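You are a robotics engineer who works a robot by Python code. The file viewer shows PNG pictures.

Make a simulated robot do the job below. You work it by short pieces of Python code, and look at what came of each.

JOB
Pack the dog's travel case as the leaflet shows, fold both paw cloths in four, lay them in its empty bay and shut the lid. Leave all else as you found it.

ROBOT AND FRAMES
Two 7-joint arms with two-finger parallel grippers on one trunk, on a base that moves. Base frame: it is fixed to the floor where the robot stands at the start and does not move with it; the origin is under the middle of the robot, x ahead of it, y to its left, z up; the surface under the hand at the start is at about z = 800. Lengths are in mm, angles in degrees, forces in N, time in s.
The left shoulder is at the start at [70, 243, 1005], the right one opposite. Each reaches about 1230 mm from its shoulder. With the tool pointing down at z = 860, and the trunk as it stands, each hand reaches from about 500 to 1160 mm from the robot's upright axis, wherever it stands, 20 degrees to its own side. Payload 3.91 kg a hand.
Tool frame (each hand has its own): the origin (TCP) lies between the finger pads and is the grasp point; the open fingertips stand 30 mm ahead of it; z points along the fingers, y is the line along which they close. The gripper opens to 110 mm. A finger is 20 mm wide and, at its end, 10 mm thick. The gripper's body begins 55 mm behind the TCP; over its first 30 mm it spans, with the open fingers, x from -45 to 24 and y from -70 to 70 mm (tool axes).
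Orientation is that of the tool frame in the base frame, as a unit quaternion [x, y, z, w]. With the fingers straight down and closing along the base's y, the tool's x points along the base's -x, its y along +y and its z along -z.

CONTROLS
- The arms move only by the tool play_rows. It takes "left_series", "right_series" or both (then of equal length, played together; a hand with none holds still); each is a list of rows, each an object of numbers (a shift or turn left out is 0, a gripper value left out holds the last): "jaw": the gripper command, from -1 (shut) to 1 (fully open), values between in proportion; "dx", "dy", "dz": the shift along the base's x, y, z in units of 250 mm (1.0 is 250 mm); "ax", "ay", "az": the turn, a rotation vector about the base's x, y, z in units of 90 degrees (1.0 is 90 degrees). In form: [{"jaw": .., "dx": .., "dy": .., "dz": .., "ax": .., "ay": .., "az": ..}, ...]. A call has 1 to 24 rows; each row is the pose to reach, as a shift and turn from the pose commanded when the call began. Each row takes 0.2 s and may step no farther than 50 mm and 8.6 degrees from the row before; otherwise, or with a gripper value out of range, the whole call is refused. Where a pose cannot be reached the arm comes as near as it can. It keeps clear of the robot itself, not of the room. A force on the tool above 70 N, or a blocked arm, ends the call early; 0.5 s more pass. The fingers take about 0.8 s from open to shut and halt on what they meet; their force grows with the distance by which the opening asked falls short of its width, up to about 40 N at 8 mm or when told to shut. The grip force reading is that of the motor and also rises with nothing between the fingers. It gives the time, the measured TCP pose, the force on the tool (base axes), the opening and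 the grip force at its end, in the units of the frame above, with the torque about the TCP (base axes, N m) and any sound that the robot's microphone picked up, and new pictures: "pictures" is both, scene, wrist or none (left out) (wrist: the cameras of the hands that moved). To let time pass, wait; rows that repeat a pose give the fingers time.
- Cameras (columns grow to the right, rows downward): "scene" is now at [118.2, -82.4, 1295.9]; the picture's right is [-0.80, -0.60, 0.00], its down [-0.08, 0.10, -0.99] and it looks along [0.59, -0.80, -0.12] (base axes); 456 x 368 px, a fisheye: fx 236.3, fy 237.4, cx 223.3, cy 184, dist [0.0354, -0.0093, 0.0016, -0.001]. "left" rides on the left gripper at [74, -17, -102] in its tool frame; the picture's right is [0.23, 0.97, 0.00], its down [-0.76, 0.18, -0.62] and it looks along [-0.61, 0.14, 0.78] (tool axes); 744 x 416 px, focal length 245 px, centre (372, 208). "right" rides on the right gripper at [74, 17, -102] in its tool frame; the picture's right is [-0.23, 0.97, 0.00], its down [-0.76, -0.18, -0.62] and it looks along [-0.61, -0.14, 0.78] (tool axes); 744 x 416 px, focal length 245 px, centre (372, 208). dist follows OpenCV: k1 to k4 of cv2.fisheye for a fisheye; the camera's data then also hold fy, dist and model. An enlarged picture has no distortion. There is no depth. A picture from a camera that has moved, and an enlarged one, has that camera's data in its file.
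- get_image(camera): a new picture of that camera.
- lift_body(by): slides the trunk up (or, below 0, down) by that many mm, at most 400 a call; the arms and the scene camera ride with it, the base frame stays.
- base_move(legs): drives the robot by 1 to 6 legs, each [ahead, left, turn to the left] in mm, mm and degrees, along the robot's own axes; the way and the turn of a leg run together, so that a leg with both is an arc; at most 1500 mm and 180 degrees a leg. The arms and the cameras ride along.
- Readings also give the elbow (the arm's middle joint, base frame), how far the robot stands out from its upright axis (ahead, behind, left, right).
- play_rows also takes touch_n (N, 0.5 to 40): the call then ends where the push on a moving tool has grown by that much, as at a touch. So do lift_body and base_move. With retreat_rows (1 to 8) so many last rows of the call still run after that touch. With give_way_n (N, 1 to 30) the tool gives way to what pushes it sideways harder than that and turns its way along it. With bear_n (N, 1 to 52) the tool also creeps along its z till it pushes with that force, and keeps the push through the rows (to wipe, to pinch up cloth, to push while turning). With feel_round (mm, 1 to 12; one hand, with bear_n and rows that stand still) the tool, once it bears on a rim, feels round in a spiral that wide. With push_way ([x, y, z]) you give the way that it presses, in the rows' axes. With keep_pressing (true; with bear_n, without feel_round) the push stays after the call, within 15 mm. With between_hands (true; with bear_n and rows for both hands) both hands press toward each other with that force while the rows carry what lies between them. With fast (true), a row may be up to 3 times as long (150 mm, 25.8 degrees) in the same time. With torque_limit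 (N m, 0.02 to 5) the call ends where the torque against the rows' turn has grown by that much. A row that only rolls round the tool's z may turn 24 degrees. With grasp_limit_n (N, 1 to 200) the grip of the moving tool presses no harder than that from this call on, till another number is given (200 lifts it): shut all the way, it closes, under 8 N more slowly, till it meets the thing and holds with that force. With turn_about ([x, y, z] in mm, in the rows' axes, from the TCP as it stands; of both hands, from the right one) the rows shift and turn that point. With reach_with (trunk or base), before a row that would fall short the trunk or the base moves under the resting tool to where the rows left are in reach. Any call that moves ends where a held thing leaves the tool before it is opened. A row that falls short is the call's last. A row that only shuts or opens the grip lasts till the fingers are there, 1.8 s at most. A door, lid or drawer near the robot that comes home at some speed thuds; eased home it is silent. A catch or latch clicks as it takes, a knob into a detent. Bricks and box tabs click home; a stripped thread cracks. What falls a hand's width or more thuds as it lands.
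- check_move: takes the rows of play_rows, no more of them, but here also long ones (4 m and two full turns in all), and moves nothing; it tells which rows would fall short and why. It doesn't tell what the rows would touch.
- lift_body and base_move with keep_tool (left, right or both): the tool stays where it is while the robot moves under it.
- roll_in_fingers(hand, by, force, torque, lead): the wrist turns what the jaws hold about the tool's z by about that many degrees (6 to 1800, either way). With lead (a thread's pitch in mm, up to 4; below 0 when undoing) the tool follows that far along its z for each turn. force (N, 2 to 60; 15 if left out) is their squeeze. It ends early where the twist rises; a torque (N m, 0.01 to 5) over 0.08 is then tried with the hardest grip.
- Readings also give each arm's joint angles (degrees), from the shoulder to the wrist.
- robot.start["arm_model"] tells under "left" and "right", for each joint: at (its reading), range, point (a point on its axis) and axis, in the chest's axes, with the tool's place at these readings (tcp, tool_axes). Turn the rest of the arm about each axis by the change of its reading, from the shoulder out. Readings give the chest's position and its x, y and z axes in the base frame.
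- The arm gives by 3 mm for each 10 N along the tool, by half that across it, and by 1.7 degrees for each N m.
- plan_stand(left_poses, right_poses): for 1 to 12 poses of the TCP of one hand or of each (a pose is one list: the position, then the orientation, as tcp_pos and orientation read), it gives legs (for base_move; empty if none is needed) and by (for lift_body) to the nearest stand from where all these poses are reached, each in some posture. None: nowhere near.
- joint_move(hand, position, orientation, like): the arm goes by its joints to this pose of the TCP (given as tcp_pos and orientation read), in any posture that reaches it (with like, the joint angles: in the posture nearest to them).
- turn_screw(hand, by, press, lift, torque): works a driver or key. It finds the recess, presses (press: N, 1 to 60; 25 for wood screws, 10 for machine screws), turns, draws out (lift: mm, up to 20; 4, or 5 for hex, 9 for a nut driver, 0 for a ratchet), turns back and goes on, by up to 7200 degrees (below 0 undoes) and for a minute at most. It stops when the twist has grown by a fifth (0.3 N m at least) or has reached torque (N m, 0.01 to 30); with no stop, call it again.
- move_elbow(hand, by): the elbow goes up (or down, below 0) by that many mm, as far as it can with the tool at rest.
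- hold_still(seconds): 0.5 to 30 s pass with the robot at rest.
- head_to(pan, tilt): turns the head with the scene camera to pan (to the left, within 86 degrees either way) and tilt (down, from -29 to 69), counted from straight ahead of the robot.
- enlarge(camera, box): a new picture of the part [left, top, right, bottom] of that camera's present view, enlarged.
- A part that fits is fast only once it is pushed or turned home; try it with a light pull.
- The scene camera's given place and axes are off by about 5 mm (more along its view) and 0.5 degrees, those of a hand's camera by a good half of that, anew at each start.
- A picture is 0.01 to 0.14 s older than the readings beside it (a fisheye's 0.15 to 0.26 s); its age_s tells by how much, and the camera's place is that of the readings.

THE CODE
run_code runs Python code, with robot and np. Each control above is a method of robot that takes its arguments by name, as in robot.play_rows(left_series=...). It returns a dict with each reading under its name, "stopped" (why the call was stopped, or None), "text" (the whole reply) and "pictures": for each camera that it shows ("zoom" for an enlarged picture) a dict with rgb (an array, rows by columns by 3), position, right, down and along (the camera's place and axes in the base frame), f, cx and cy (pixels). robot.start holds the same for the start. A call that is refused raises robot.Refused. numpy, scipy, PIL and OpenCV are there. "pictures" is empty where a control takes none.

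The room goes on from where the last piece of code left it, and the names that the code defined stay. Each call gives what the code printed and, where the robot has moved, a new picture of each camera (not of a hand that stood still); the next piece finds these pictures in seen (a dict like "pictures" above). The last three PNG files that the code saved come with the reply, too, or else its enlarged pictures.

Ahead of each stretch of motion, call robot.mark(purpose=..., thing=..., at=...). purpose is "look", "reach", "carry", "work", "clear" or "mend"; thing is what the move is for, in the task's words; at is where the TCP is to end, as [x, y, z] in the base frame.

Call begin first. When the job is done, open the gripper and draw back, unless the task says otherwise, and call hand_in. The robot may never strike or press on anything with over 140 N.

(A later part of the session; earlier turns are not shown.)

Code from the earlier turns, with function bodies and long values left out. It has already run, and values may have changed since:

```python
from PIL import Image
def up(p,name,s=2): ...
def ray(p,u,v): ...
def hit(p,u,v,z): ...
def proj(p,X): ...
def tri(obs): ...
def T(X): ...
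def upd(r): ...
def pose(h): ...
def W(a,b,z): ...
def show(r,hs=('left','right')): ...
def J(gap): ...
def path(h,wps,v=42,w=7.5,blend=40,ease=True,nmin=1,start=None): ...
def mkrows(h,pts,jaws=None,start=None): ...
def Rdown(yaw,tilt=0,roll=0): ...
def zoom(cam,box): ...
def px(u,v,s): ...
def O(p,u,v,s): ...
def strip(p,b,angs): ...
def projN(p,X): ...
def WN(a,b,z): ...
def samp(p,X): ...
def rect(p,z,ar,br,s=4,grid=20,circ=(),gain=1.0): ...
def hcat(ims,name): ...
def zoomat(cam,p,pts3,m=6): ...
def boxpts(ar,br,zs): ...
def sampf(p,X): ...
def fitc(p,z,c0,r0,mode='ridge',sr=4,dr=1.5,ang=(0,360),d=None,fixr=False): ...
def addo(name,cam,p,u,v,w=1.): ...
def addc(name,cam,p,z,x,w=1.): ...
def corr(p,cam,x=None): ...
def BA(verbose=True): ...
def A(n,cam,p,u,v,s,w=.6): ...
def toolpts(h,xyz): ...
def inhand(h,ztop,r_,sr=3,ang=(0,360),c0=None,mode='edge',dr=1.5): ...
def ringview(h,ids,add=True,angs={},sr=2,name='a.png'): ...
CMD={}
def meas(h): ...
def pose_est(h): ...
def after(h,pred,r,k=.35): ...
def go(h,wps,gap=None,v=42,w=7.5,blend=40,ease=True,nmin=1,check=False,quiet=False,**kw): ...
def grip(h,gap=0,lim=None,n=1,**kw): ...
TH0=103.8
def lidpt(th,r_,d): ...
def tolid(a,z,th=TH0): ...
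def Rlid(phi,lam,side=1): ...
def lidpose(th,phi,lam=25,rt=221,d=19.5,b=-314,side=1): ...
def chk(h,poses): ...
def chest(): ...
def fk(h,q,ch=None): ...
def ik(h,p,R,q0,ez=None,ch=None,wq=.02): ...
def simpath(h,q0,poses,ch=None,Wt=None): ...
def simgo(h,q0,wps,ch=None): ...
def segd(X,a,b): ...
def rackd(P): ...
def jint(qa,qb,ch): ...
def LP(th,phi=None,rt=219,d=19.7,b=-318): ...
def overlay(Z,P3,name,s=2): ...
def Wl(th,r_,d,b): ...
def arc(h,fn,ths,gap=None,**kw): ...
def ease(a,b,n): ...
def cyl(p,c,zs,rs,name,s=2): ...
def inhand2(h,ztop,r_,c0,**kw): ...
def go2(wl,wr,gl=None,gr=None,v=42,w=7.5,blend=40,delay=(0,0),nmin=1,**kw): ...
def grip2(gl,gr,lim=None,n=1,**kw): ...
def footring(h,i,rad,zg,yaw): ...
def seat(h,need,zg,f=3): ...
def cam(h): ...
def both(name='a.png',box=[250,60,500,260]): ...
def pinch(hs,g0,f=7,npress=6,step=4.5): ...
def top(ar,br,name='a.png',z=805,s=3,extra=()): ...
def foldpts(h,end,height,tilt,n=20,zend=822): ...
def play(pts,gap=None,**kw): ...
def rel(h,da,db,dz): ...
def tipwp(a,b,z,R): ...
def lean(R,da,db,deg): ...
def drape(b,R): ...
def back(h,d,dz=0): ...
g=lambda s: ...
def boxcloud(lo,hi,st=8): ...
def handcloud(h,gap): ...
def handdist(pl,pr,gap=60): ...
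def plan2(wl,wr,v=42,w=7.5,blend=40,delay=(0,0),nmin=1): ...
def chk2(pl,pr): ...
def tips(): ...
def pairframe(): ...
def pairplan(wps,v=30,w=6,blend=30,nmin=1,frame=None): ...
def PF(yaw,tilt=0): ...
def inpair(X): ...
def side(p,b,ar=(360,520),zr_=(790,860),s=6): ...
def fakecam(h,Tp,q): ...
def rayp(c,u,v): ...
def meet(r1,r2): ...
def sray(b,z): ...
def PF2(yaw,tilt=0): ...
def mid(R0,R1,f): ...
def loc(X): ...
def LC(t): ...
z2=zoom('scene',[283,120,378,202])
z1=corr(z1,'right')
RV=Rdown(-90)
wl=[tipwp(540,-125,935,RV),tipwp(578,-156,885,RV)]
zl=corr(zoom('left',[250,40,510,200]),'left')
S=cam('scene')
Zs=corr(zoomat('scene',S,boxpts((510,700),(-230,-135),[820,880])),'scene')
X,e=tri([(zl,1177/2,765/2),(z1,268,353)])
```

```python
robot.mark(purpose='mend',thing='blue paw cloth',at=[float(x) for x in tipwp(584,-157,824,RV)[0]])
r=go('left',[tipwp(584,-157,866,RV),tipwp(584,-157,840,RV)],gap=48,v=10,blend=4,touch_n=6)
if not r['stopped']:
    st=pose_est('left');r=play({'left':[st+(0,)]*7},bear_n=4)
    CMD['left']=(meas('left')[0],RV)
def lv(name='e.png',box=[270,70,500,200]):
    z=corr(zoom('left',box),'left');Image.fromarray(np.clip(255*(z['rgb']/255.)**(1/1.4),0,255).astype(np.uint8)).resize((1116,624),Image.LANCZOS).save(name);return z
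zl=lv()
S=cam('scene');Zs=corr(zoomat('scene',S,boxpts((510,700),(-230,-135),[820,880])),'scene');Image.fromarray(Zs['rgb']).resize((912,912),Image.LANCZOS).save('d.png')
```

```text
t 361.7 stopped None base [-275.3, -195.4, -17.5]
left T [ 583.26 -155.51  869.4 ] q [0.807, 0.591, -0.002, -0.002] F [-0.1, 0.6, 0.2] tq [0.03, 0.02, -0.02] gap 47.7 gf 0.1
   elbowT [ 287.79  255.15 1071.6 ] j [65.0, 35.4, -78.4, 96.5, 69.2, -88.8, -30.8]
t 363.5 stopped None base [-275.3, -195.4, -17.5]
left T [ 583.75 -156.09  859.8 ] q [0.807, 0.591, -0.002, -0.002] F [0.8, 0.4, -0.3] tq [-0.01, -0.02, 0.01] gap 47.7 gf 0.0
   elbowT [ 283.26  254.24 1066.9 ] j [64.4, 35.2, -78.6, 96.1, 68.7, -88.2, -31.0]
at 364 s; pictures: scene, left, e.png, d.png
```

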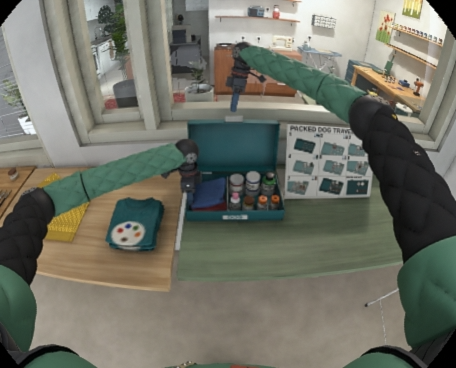

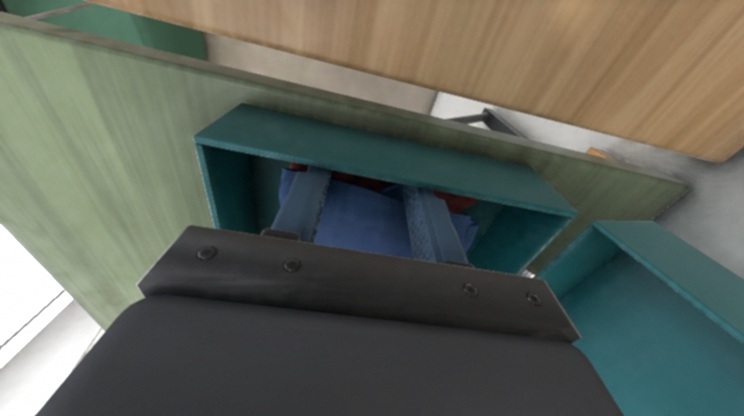

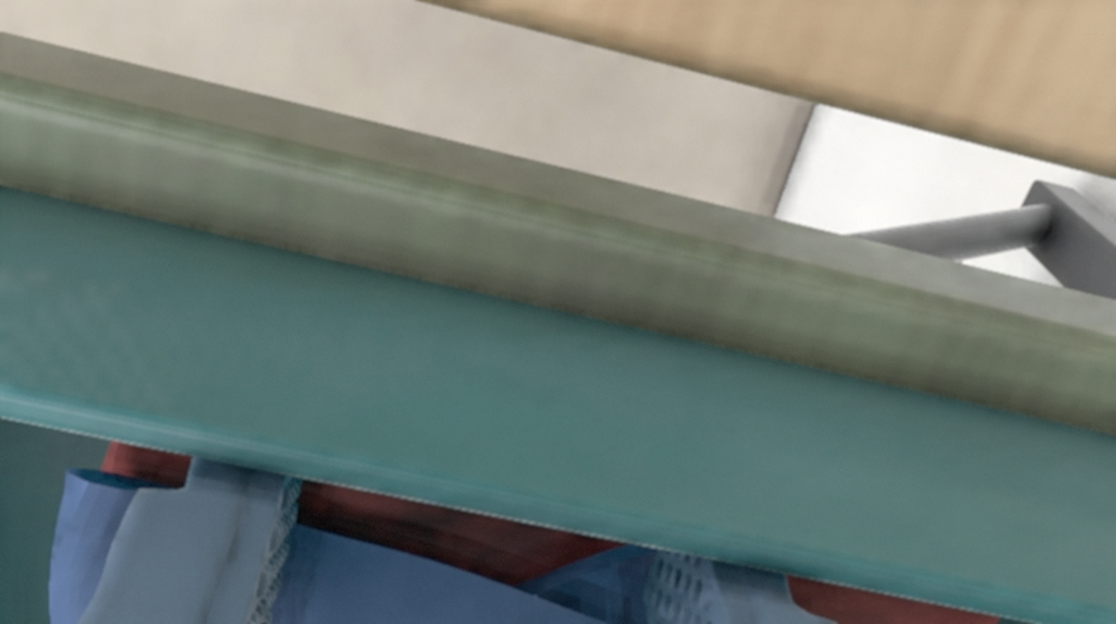

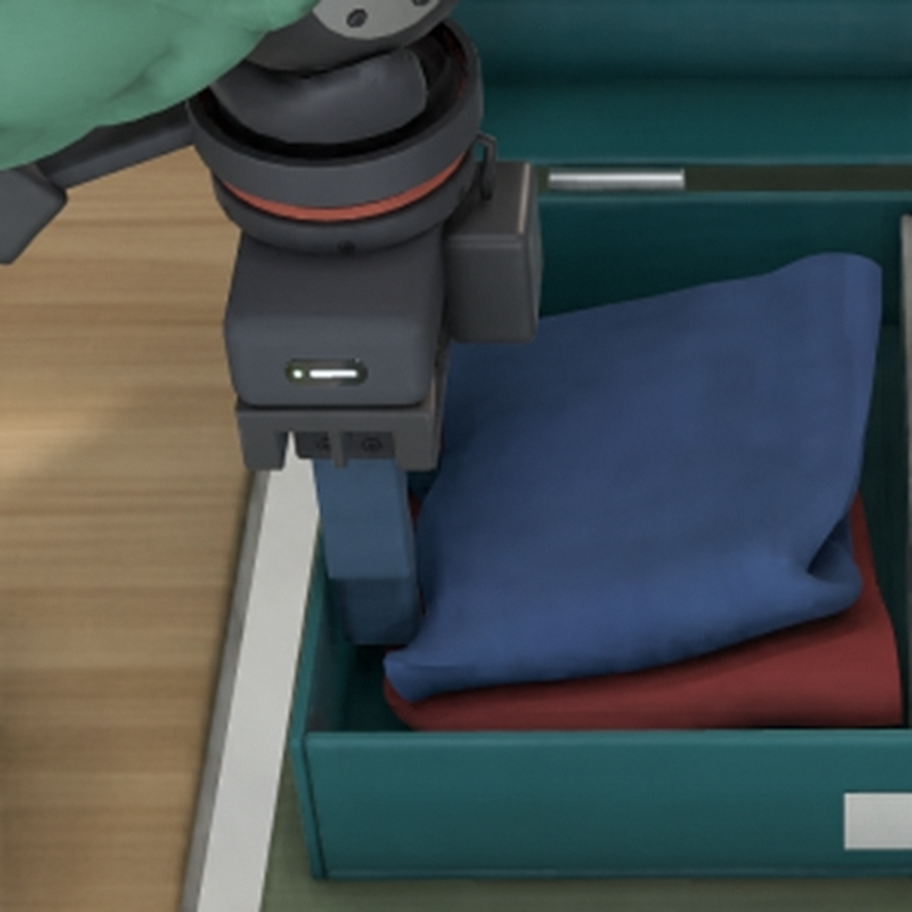

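```python
st=pose_est('left');p0=st[0]+W(0,-.8,-5)
gs=[48]*7+[52,56,60,64,68,72,76,76]
pts=[(p0+W((g-48)/2,0,0),RV,g) for g in gs]
robot.mark(purpose='mend',thing='blue paw cloth',at=[float(x) for x in pts[-1][0]])
r=play({'left':pts},gap=lambda s:s,bear_n=4)
CMD['left']=(meas('left')[0],RV)
zl=lv(box=[260,110,520,255])
S=cam('scene');Zs=corr(zoomat('scene',S,boxpts((510,700),(-230,-135),[820,880])),'scene');Image.fromarray(Zs['rgb']).resize((912,912),Image.LANCZOS).save('d.png')
z1=zoom('right',[400,5,540,140]);Image.fromarray(z1['rgb']).save('f.png')
```

```text
t 366.9 stopped None base [-275.3, -195.4, -17.5]
left T [ 598.1  -157.02  848.7 ] q [0.808, 0.59, 0.001, -0.001] F [-0.1, 0.2, 1.8] tq [0.04, 0.03, -0.06] gap 76.0 gf 0.1
   elbowT [ 290.91  246.28 1061.7 ] j [64.2, 34.2, -78.7, 93.5, 68.0, -87.5, -32.4]
at 367 s; pictures: scene, left, e.png, d.png, f.png
```

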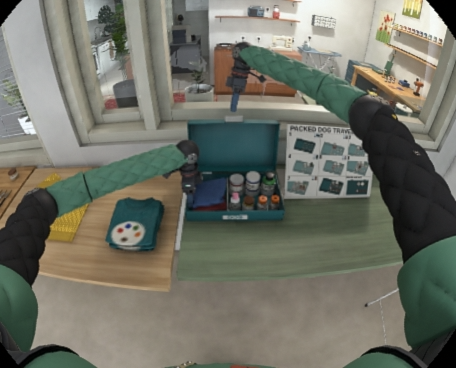

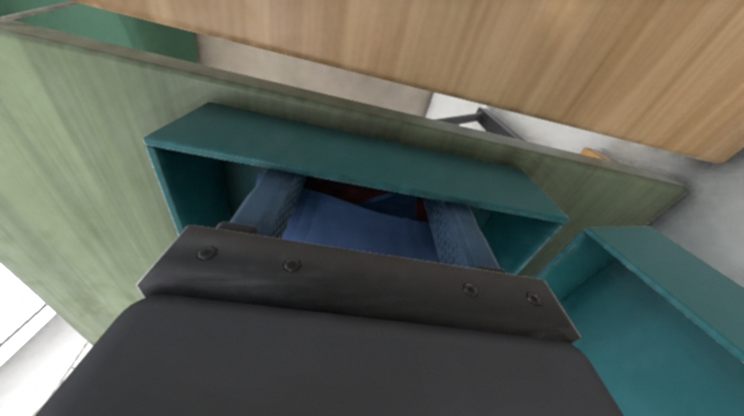

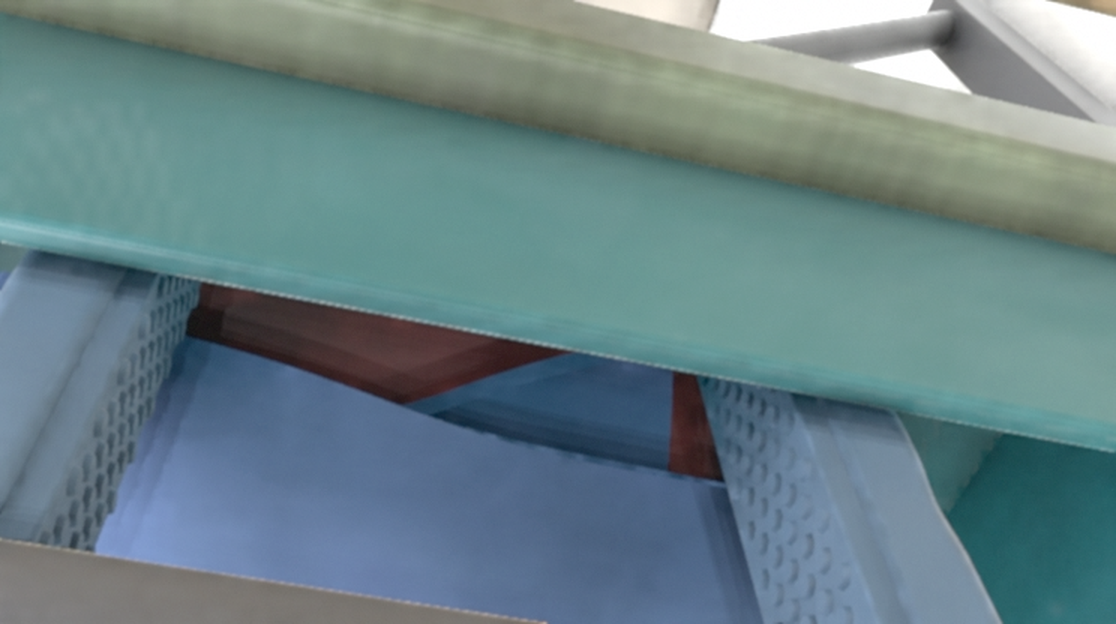

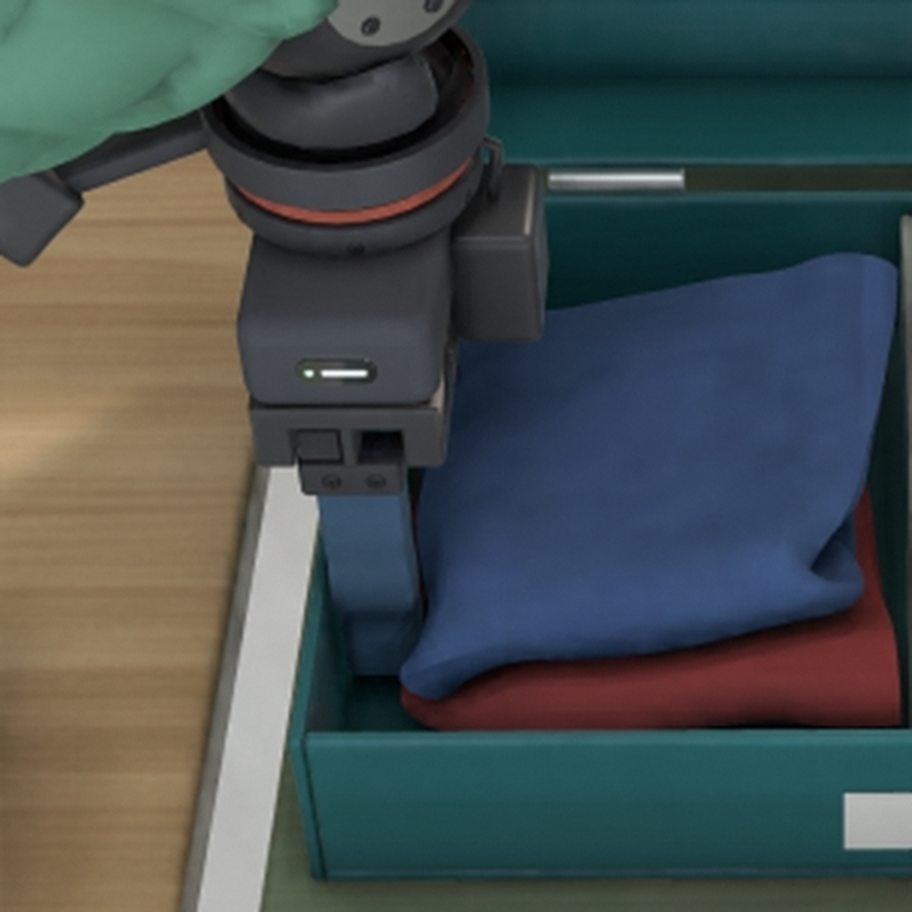

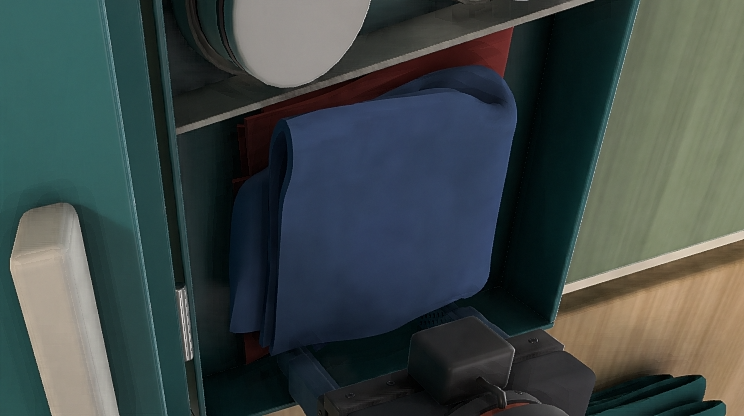

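```python
z1=corr(z1,'right')
print('A edge',[[T(hit(zl,u/1.5,v/1.5,z)).round() for z in (824,830)] for u,v in((673,373),(668,470),(565,352),(415,405))])
print('top',T(hit(z1,271,355,848)).round(),'2nd',T(hit(z1,261,346,846)).round(),'B',T(hit(z1,230,333,832)).round())
print('red corners',[T(hit(z1,u,v,817)).round() for u,v in((244,366),(246,119),(237,126),(233,180))])
```

```text
A edge [[array([ 630., -165.,  824.]), array([ 628., -161.,  830.])], [array([ 636., -183.,  824.]), array([ 633., -178.,  830.])], [array([ 613., -164.,  824.]), array([ 612., -161.,  830.])], [array([ 594., -179.,  824.]), array([ 593., -174.,  830.])]]
top [ 659. -175.  848.] 2nd [ 664. -181.  846.] B [ 676. -186.  832.]
red corners [array([ 665., -153.,  817.]), array([ 657., -284.,  817.]), array([ 661., -282.,  817.]), array([ 665., -259.,  817.])]
at 367 s; pictures: none, as the robot has not moved
```

```python
robot.mark(purpose='mend',thing='blue paw cloth',at=[float(x) for x in tipwp(587,-160,822,RV)[0]])
r=go('left',[tipwp(598,-157,843,RV),tipwp(586.5,-159,844,RV),tipwp(586.5,-160.5,840,RV)],gap=lambda s:76 if s<.9 else 54,v=9,blend=3,nmin=7)
r=go('left',[tipwp(586.5,-161,823,RV)],gap=54,v=8,nmin=3)
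zl=lv(box=[260,110,520,255])
z1=zoom('right',[400,5,540,140]);Image.fromarray(z1['rgb']).save('f.png')
```

```text
t 368.9 stopped None base [-275.3, -195.4, -17.5]
left T [ 585.36 -160.19  869.6 ] q [0.808, 0.59, 0.0, 0.0] F [0.2, 0.1, 0.5] tq [0.01, 0.03, -0.01] gap 52.8 gf 0.2
   elbowT [ 291.43  249.27 1071.  ] j [64.7, 34.9, -77.9, 96.2, 68.6, -89.0, -30.9]
t 370.1 stopped None base [-275.3, -195.4, -17.5]
left T [ 586.55 -161.29  852.9 ] q [0.808, 0.59, -0.001, -0.001] F [0.5, 1.0, 2.3] tq [0.0, 0.01, 0.01] gap 53.7 gf 0.1
   elbowT [ 287.68  248.19 1061.9 ] j [63.8, 34.5, -78.2, 95.2, 68.1, -88.1, -31.4]
at 370 s; pictures: scene, left, e.png, f.png
```

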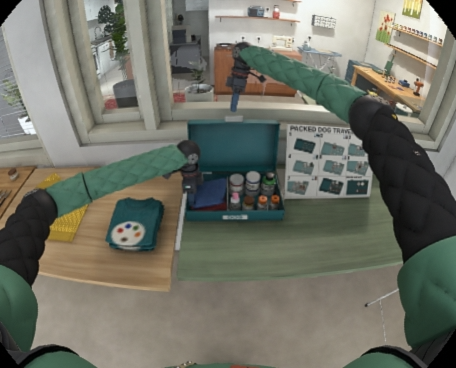

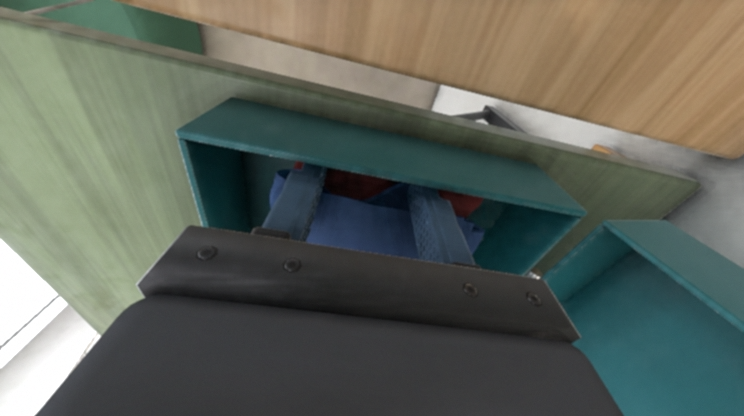

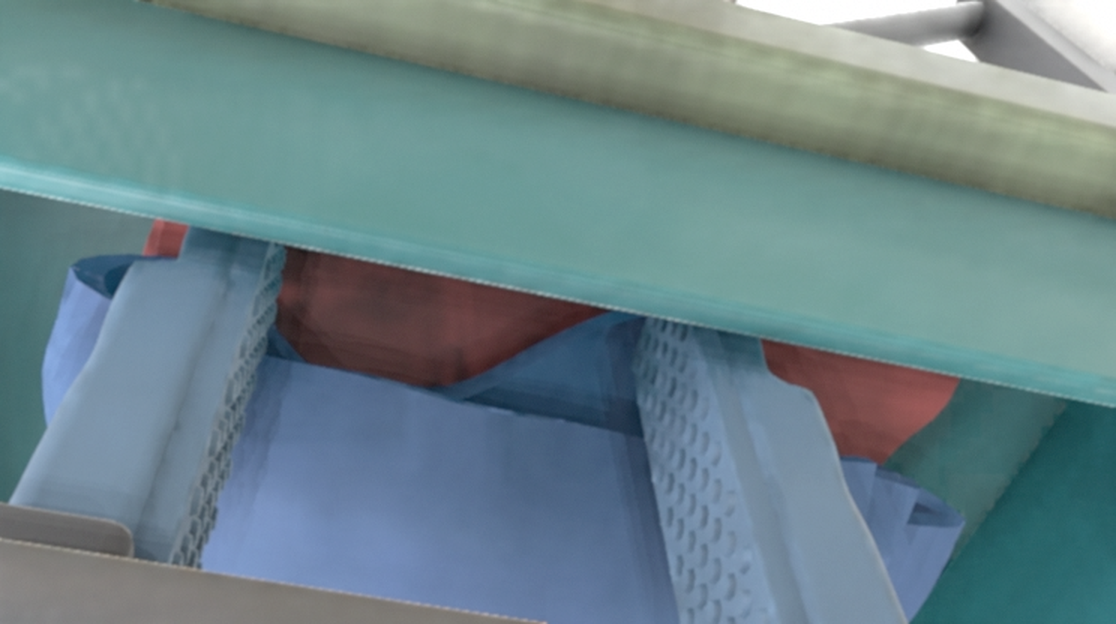

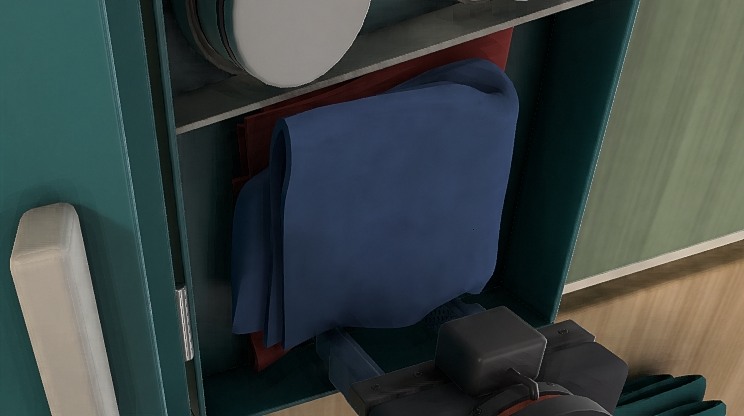

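```python
st=pose_est('left');p0=st[0]
gs=[54]*3+[58,62,66,70,74,78,82,82]
pts=[(p0+W((g-54)/2,0,0),RV,g) for g in gs]
robot.mark(purpose='mend',thing='blue paw cloth',at=[float(x) for x in pts[-1][0]])
r=play({'left':pts},gap=lambda s:s,bear_n=6)
CMD['left']=(meas('left')[0],RV)
zl=lv(box=[260,110,520,255])
S=cam('scene');Zs=corr(zoomat('scene',S,boxpts((510,700),(-230,-135),[820,880])),'scene');Image.fromarray(Zs['rgb']).resize((912,912),Image.LANCZOS).save('d.png')
z1=zoom('right',[400,5,540,140]);Image.fromarray(z1['rgb']).save('f.png')
```

```text
t 372.5 stopped None base [-275.3, -195.4, -17.5]
left T [ 600.14 -161.82  848.7 ] q [0.807, 0.59, -0.002, -0.002] F [-1.0, 0.1, 4.7] tq [-0.01, 0.13, -0.02] gap 81.5 gf 0.0
   elbowT [ 291.21  235.99 1057.1 ] j [63.9, 33.6, -78.1, 92.8, 68.1, -87.8, -32.5]
at 373 s; pictures: scene, left, e.png, d.png, f.png
```

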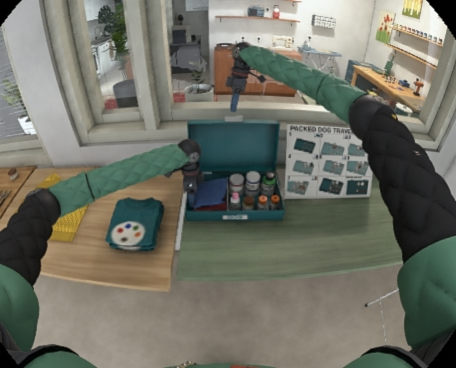

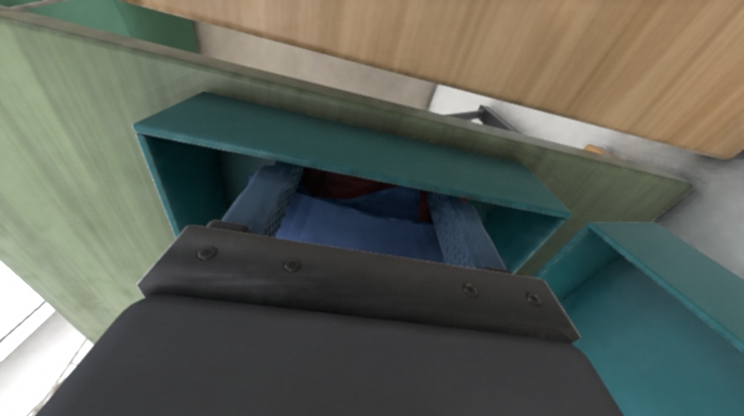

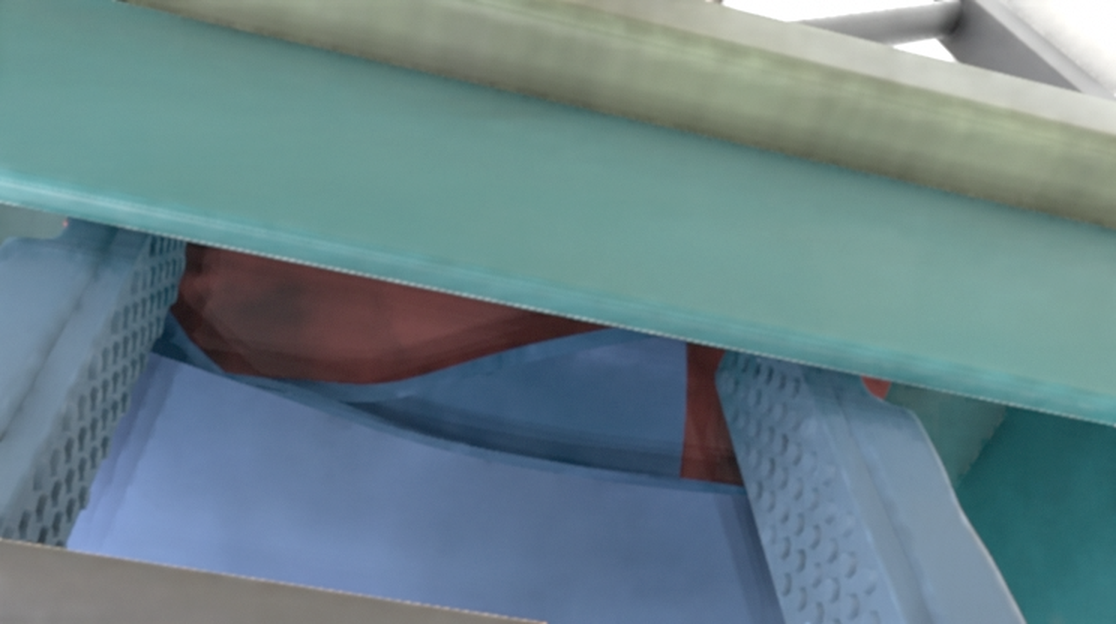

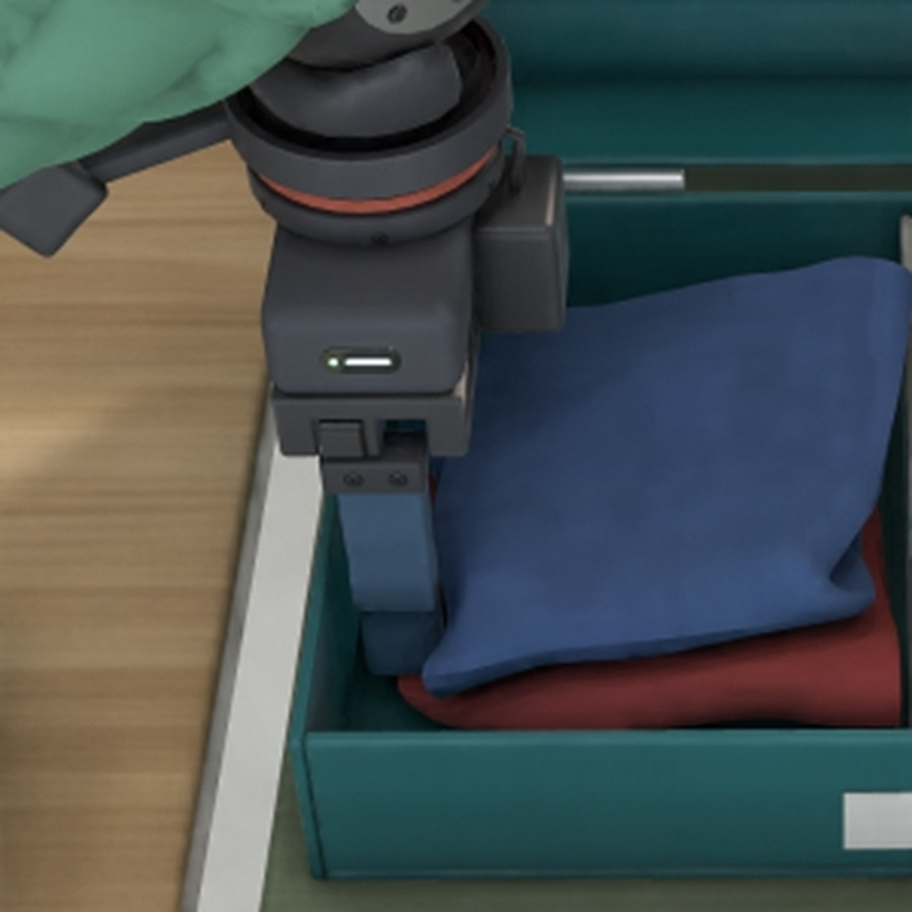

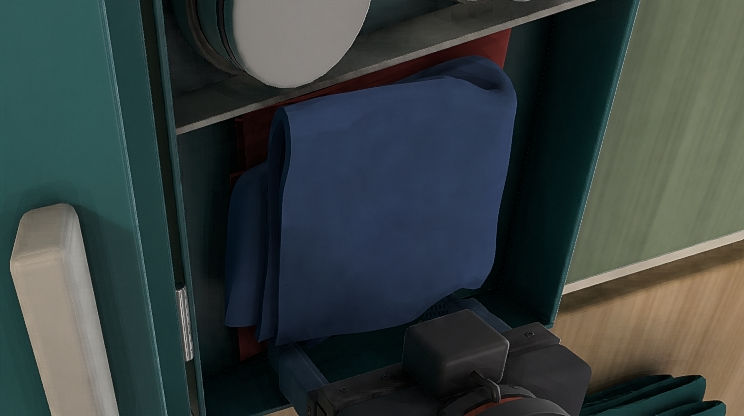

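```python
z1=corr(z1,'right')
print('A edge',[[T(hit(zl,u/1.5,v/1.5,z)).round() for z in (824,830)] for u,v in((687,342),(681,478),(610,327),(470,362),(370,385),(280,380),(200,350),(170,315))])
print('top edge',[[T(hit(zl,u/1.5,v/1.5,z)).round() for z in (840,850)] for u,v in((160,356),(300,405),(450,452),(600,477),(740,490))])
print('top',T(hit(z1,274,346,848)).round(),'2nd',T(hit(z1,257,340,846)).round(),'B',T(hit(z1,225,326,832)).round())
print('red corners',[T(hit(z1,u,v,817)).round() for u,v in((240,362),(243,117),(235,122),(229,174))])
hcat([rect(zl,825,(520,700),(-220,-130),s=5,gain=1.5,grid=10),rect(z1,835,(500,700),(-310,-130),s=4.5,gain=1.5,grid=10)],'f.png')
```

```text
A edge [[array([ 634., -163.,  824.]), array([ 632., -159.,  830.])], [array([ 643., -188.,  824.]), array([ 640., -183.,  830.])], [array([ 623., -163.,  824.]), array([ 621., -159.,  830.])], [array([ 604., -174.,  824.]), array([ 603., -169.,  830.])], [array([ 590., -181.,  824.]), array([ 590., -177.,  830.])], [array([ 577., -184.,  824.]), array([ 577., -179.,  830.])], [array([ 565., -181.,  824.]), array([ 566., -176.,  830.])], [array([ 560., -176.,  824.]), array([ 561., -171.,  830.])]]
top edge [[array([ 562., -171.,  840.]), array([ 565., -163.,  850.])], [array([ 581., -175.,  840.]), array([ 582., -167.,  850.])], [array([ 603., -178.,  840.]), array([ 601., -170.,  850.])], [array([ 624., -178.,  840.]), array([ 621., -169.,  850.])], [array([ 644., -175.,  840.]), array([ 639., -167.,  850.])]]
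top [ 657. -180.  848.] 2nd [ 666. -186.  846.] B [ 679. -191.  832.]
red corners [array([ 667., -157.,  817.]), array([ 658., -285.,  817.]), array([ 662., -284.,  817.]), array([ 667., -262.,  817.])]
at 373 s; pictures: f.png
```

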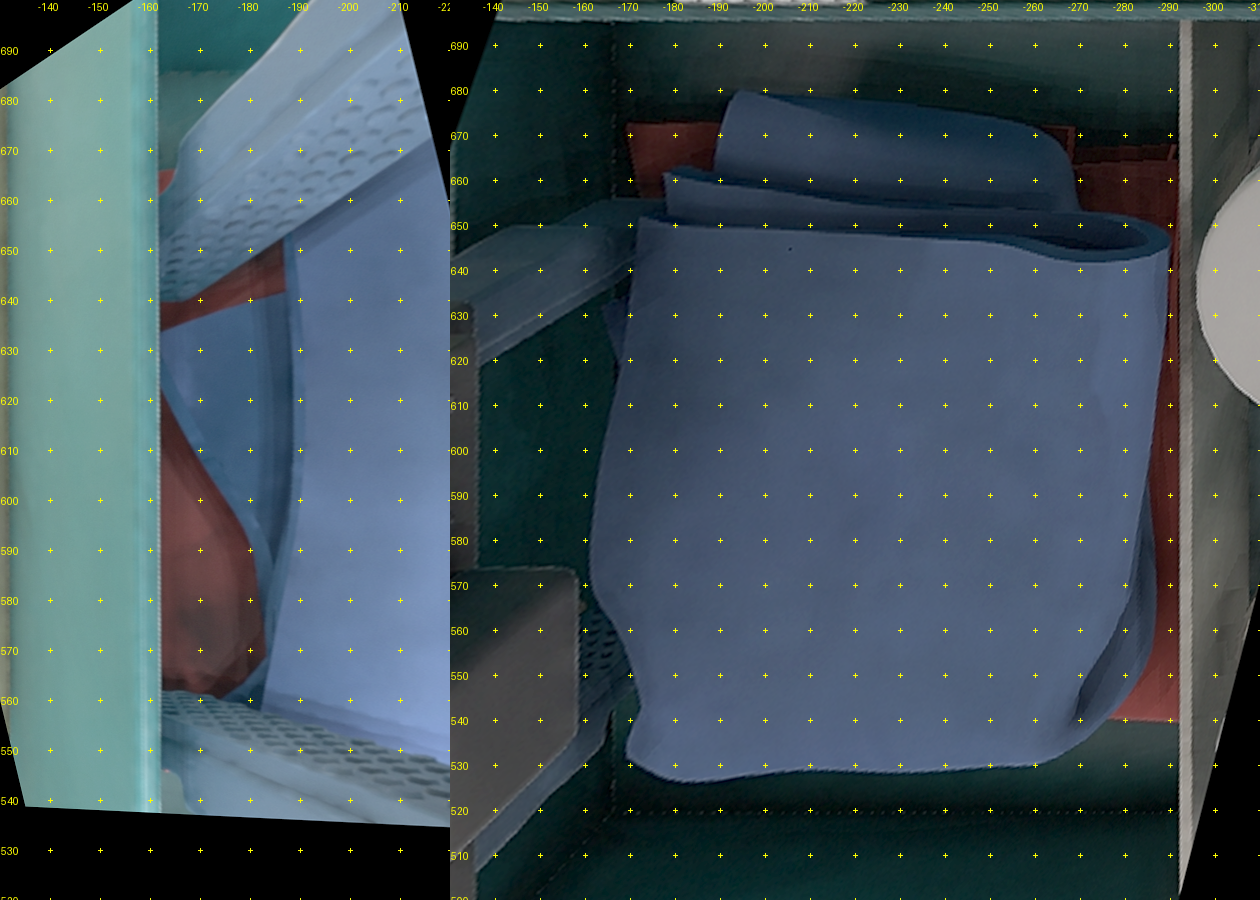

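```python
def two(n,f,z):
    n=np.array(n,float);f=np.array(f,float);d=f-n;c=(n+f)/2
    R=Rdown(-90+np.degrees(np.arctan2(d[1],d[0])));return tipwp(c[0],c[1],z,R)+(np.linalg.norm(d)-10,)
h1=two((625,-159),(676,-191),872);print(h1[2])
wl=[tipwp(600,-160,868,RV),h1[:2]]
go('left',wl,v=20,w=7,blend=8,check=True)
robot.mark(purpose='mend',thing='blue paw cloth',at=[float(x) for x in h1[0]])
r=go('left',wl,gap=lambda s:82 if s<.9 else h1[2],v=20,w=7,blend=8)
zl=lv(box=[260,90,520,235])
z1=corr(zoom('right',[400,5,540,140]),'right');Image.fromarray(z1['rgb']).save('d.png')
hcat([rect(zl,830,(540,710),(-240,-130),s=5,gain=1.5,grid=10),rect(z1,835,(500,700),(-310,-130),s=4.5,gain=1.5,grid=10)],'f.png')
```

```text
50.207972893961475
9 every row is in reach
t 374.7 stopped None base [-275.3, -195.4, -17.5]
left T [ 651.45 -174.59  898.4 ] q [0.939, 0.343, 0.001, 0.002] F [-0.6, -1.5, -0.2] tq [0.0, -0.02, 0.04] gap 50.2 gf 0.1
   elbowT [ 322.09  211.23 1100.1 ] j [69.7, 30.7, -79.4, 87.2, 71.9, -88.5, -67.1]
at 375 s; pictures: scene, left, e.png, d.png, f.png
```

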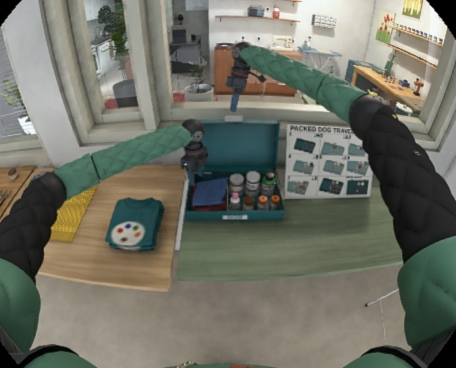

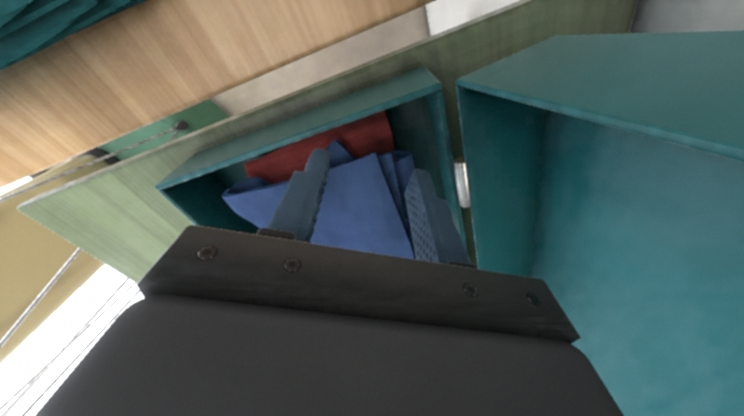

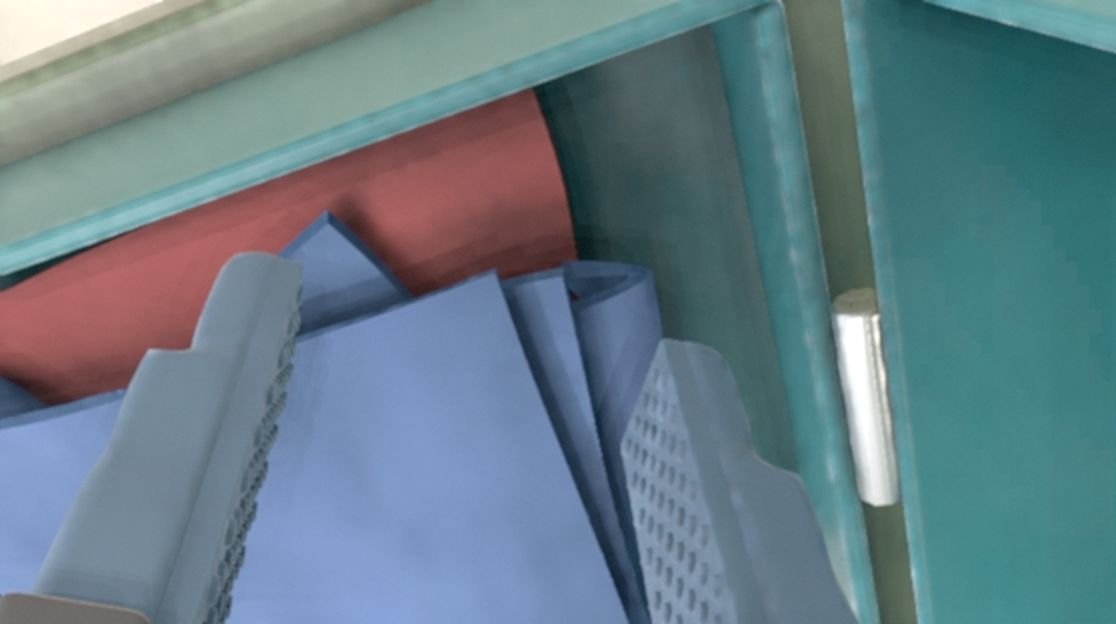

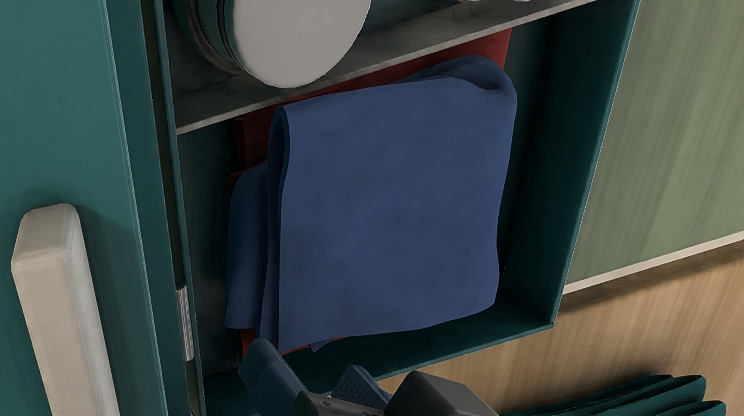

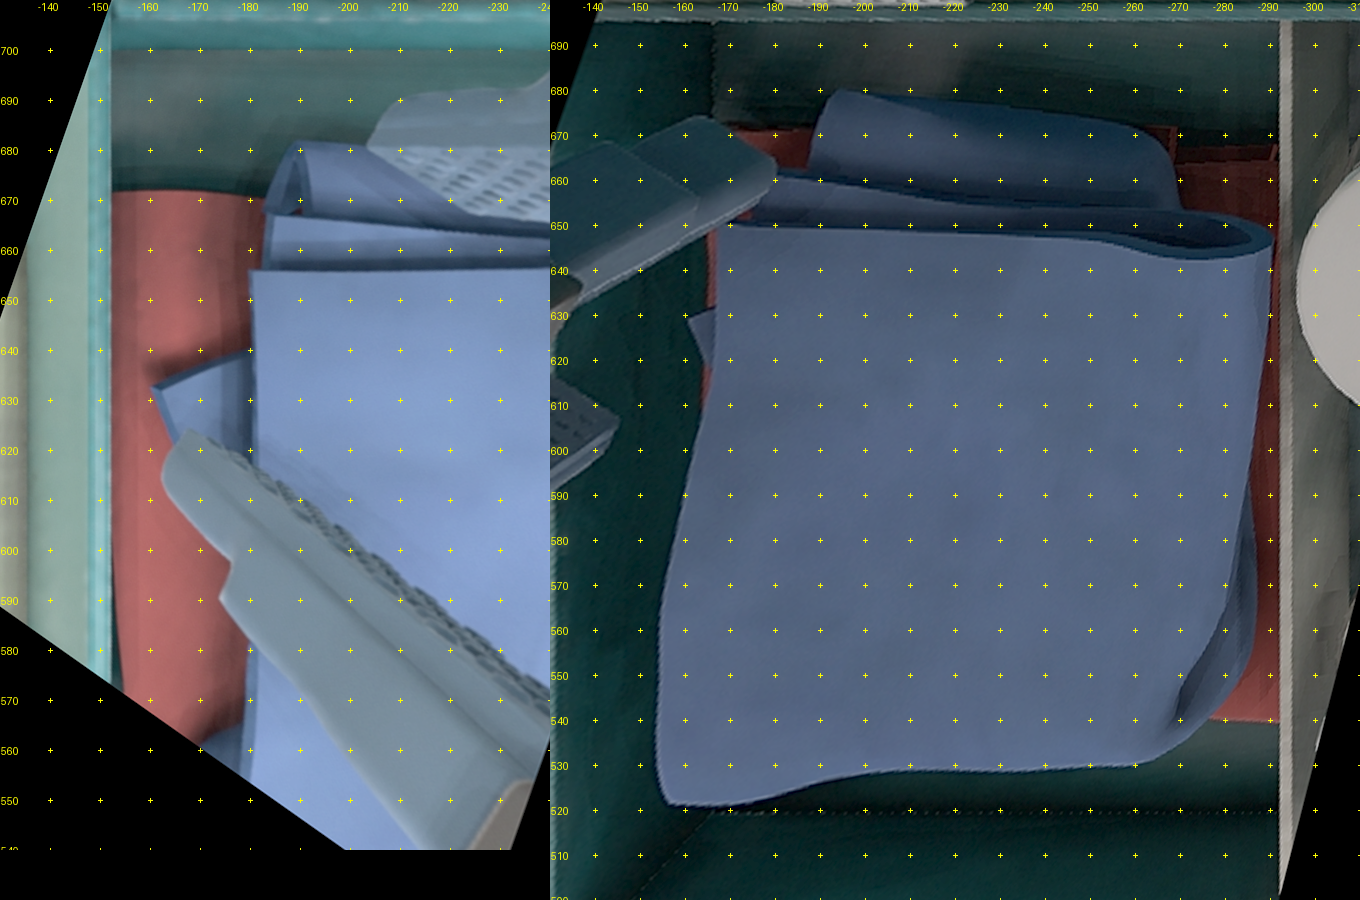

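```python
for nm,obs in dict(A=[(zl,329/1.5,212/1.5),(z1,312,352)],top=[(zl,495/1.5,270/1.5),(z1,278,354)]).items():
    X,e=tri(obs);print(nm,T(X).round(),e)
print('B',T(hit(zl,563/1.5,264/1.5,824)).round())
def LC(t): return LP(t,phi=np.interp(t,[0,15,TH0],[16,24,98]),rt=np.interp(t,[0,15],[224,219]))
wl=[(W(620,-150,960),None),(W(430,20,1000),RV)]
wr=[LC(TH0)]
pl,pr=plan2(wl,wr,v=40,w=7,blend=25);chk2(pl,pr)
robot.mark(purpose='reach',thing='lid of the travel case',at=[float(x) for x in wr[0][0]])
r=go2(wl,wr,gl=lambda s:50 if s<1 else 110,gr=lambda s:36 if s<.75 else 19,v=40,w=7,blend=25)
zr=zoom('right',[270,60,470,220]);Image.fromarray(zr['rgb']).save('e.png')
```

```text
A [ 632. -160.  834.] [2.3, 2.3]
top [ 656. -173.  846.] [2.1, 2.1]
B [ 667. -186.  824.]
10 every row is in reach
t 377.6 stopped None base [-275.3, -195.4, -17.5]
left T [429.2   20.83 999.3 ] q [0.807, 0.591, 0.001, 0.002] F [-1.2, 0.5, -0.5] tq [0.0, 0.05, 0.01] gap 109.5 gf 0.0
   elbowT [ 133.23  431.43 1156.2 ] j [65.9, 61.6, -71.6, 123.3, 78.3, -93.2, -30.5]
right T [ 783.45 -322.54 1092.6 ] q [-0.583, 0.805, 0.108, 0.027] F [0.1, 0.0, -0.5] tq [0.01, -0.03, 0.02] gap 19.0 gf 0.2
   elbowT [ 387.93 -651.71 1246.5 ] j [88.2, 18.2, -85.0, 58.0, 98.7, -92.1, -49.3]
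at 378 s; pictures: scene, right, left, e.png
```

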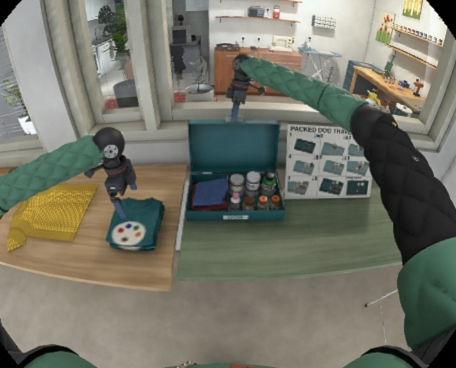

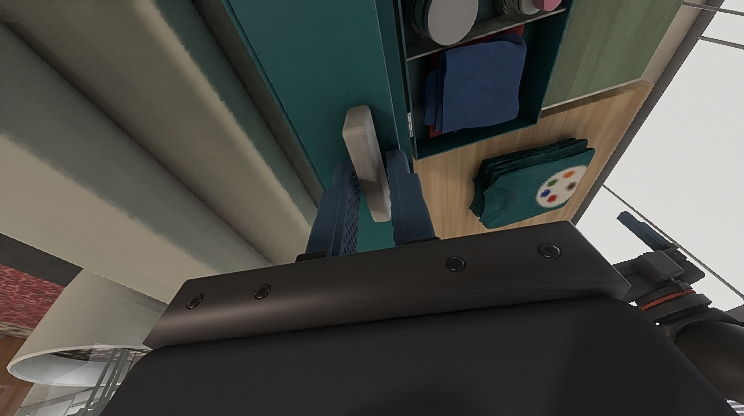

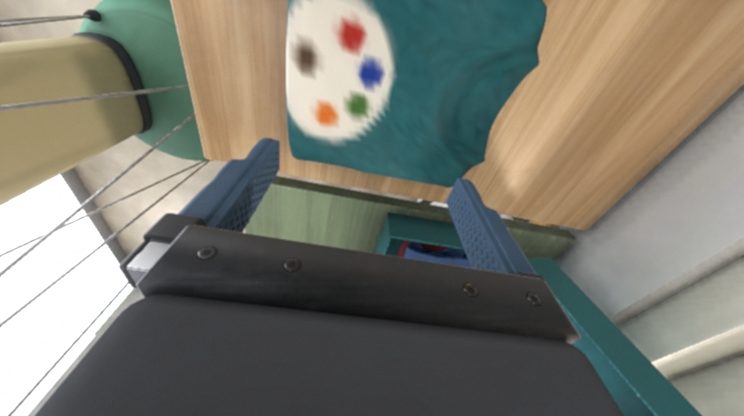

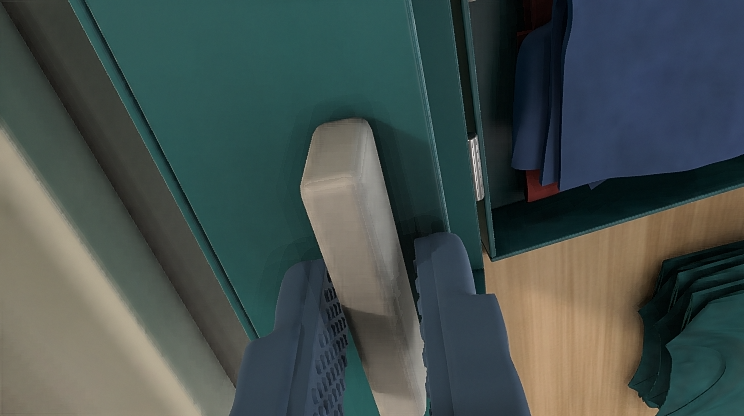

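```python
robot.mark(purpose='work',thing='lid of the travel case',at=[float(x) for x in LC(0)[0]])
r=arc('right',LC,ease(TH0,7,21),gap=19)
S=cam('scene');Zs=zoomat('scene',S,boxpts((470,720),(-520,-130),[800,960]));Image.fromarray(Zs['rgb']).resize((912,912),Image.LANCZOS).save('d.png')
zr=zoom('right',[230,40,520,240]);Image.fromarray(zr['rgb']).save('e.png')
```

```text
t 382.3 stopped None base [-275.3, -195.4, -17.5]
right T [ 463.12 -325.5   914.  ] q [-0.523, 0.626, -0.421, 0.397] F [0.4, -0.4, -1.3] tq [0.0, 0.03, 0.01] gap 18.6 gf 0.6
   elbowT [ 256.76 -844.27 1083.5 ] j [66.9, 41.2, -104.3, 126.8, -15.3, -77.3, 11.8]
at 382 s; pictures: scene, right, d.png, e.png
```

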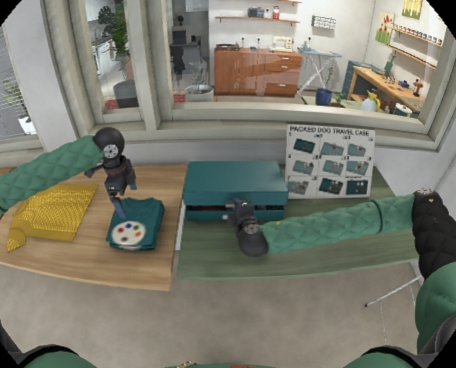

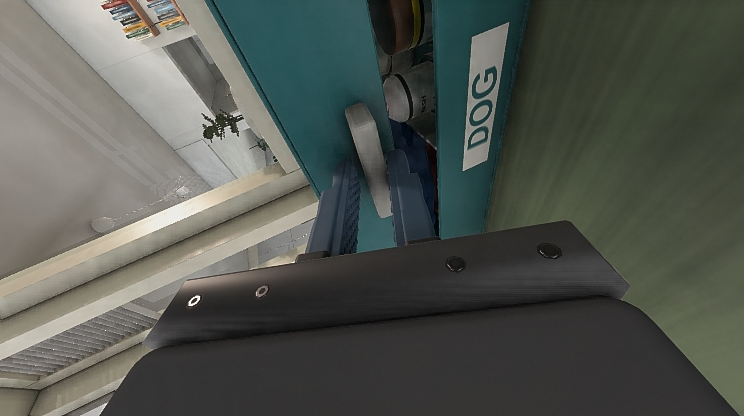

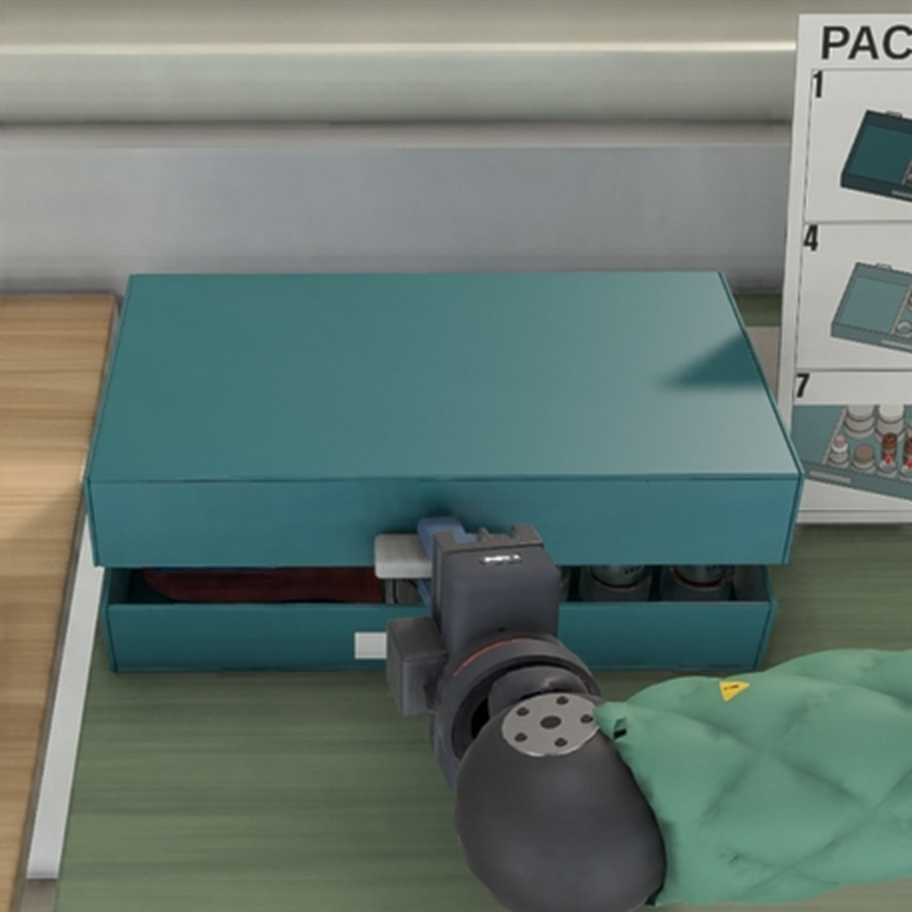

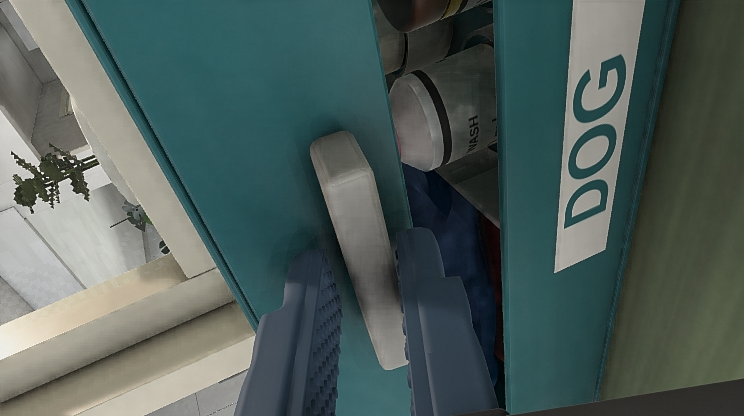

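```python
r=arc('right',LC,[5.5,4,2.5,1.2,0,-.8,-1.5,-2.2],gap=19,touch_n=6)
S=cam('scene');Zs=zoomat('scene',S,boxpts((470,720),(-520,-130),[800,960]));Image.fromarray(Zs['rgb']).resize((912,912),Image.LANCZOS).save('d.png')
zr=zoom('right',[230,40,520,240]);Image.fromarray(zr['rgb']).save('e.png')
p,R=meas('right');print(T(p+R.apply([0,0,30])))
```

```text
t 384.8 stopped stopped in row 8 (right hand): the force on the tool changed by as much as was asked; the commanded pose now lies on the row's line, as far along as the tool got base [-275.3, -195.4, -17.5]
right T [ 455.   -323.03  877.6 ] q [-0.514, 0.609, -0.442, 0.411] F [1.8, -1.1, 2.4] tq [0.0, -0.04, 0.0] gap 19.3 gf 1.5
   elbowT [ 250.33 -841.16 1058.2 ] j [63.8, 40.3, -106.3, 124.3, -23.4, -77.8, 14.4]
[ 483.38 -317.73  869.47]
at 385 s; pictures: scene, right, d.png, e.png
```

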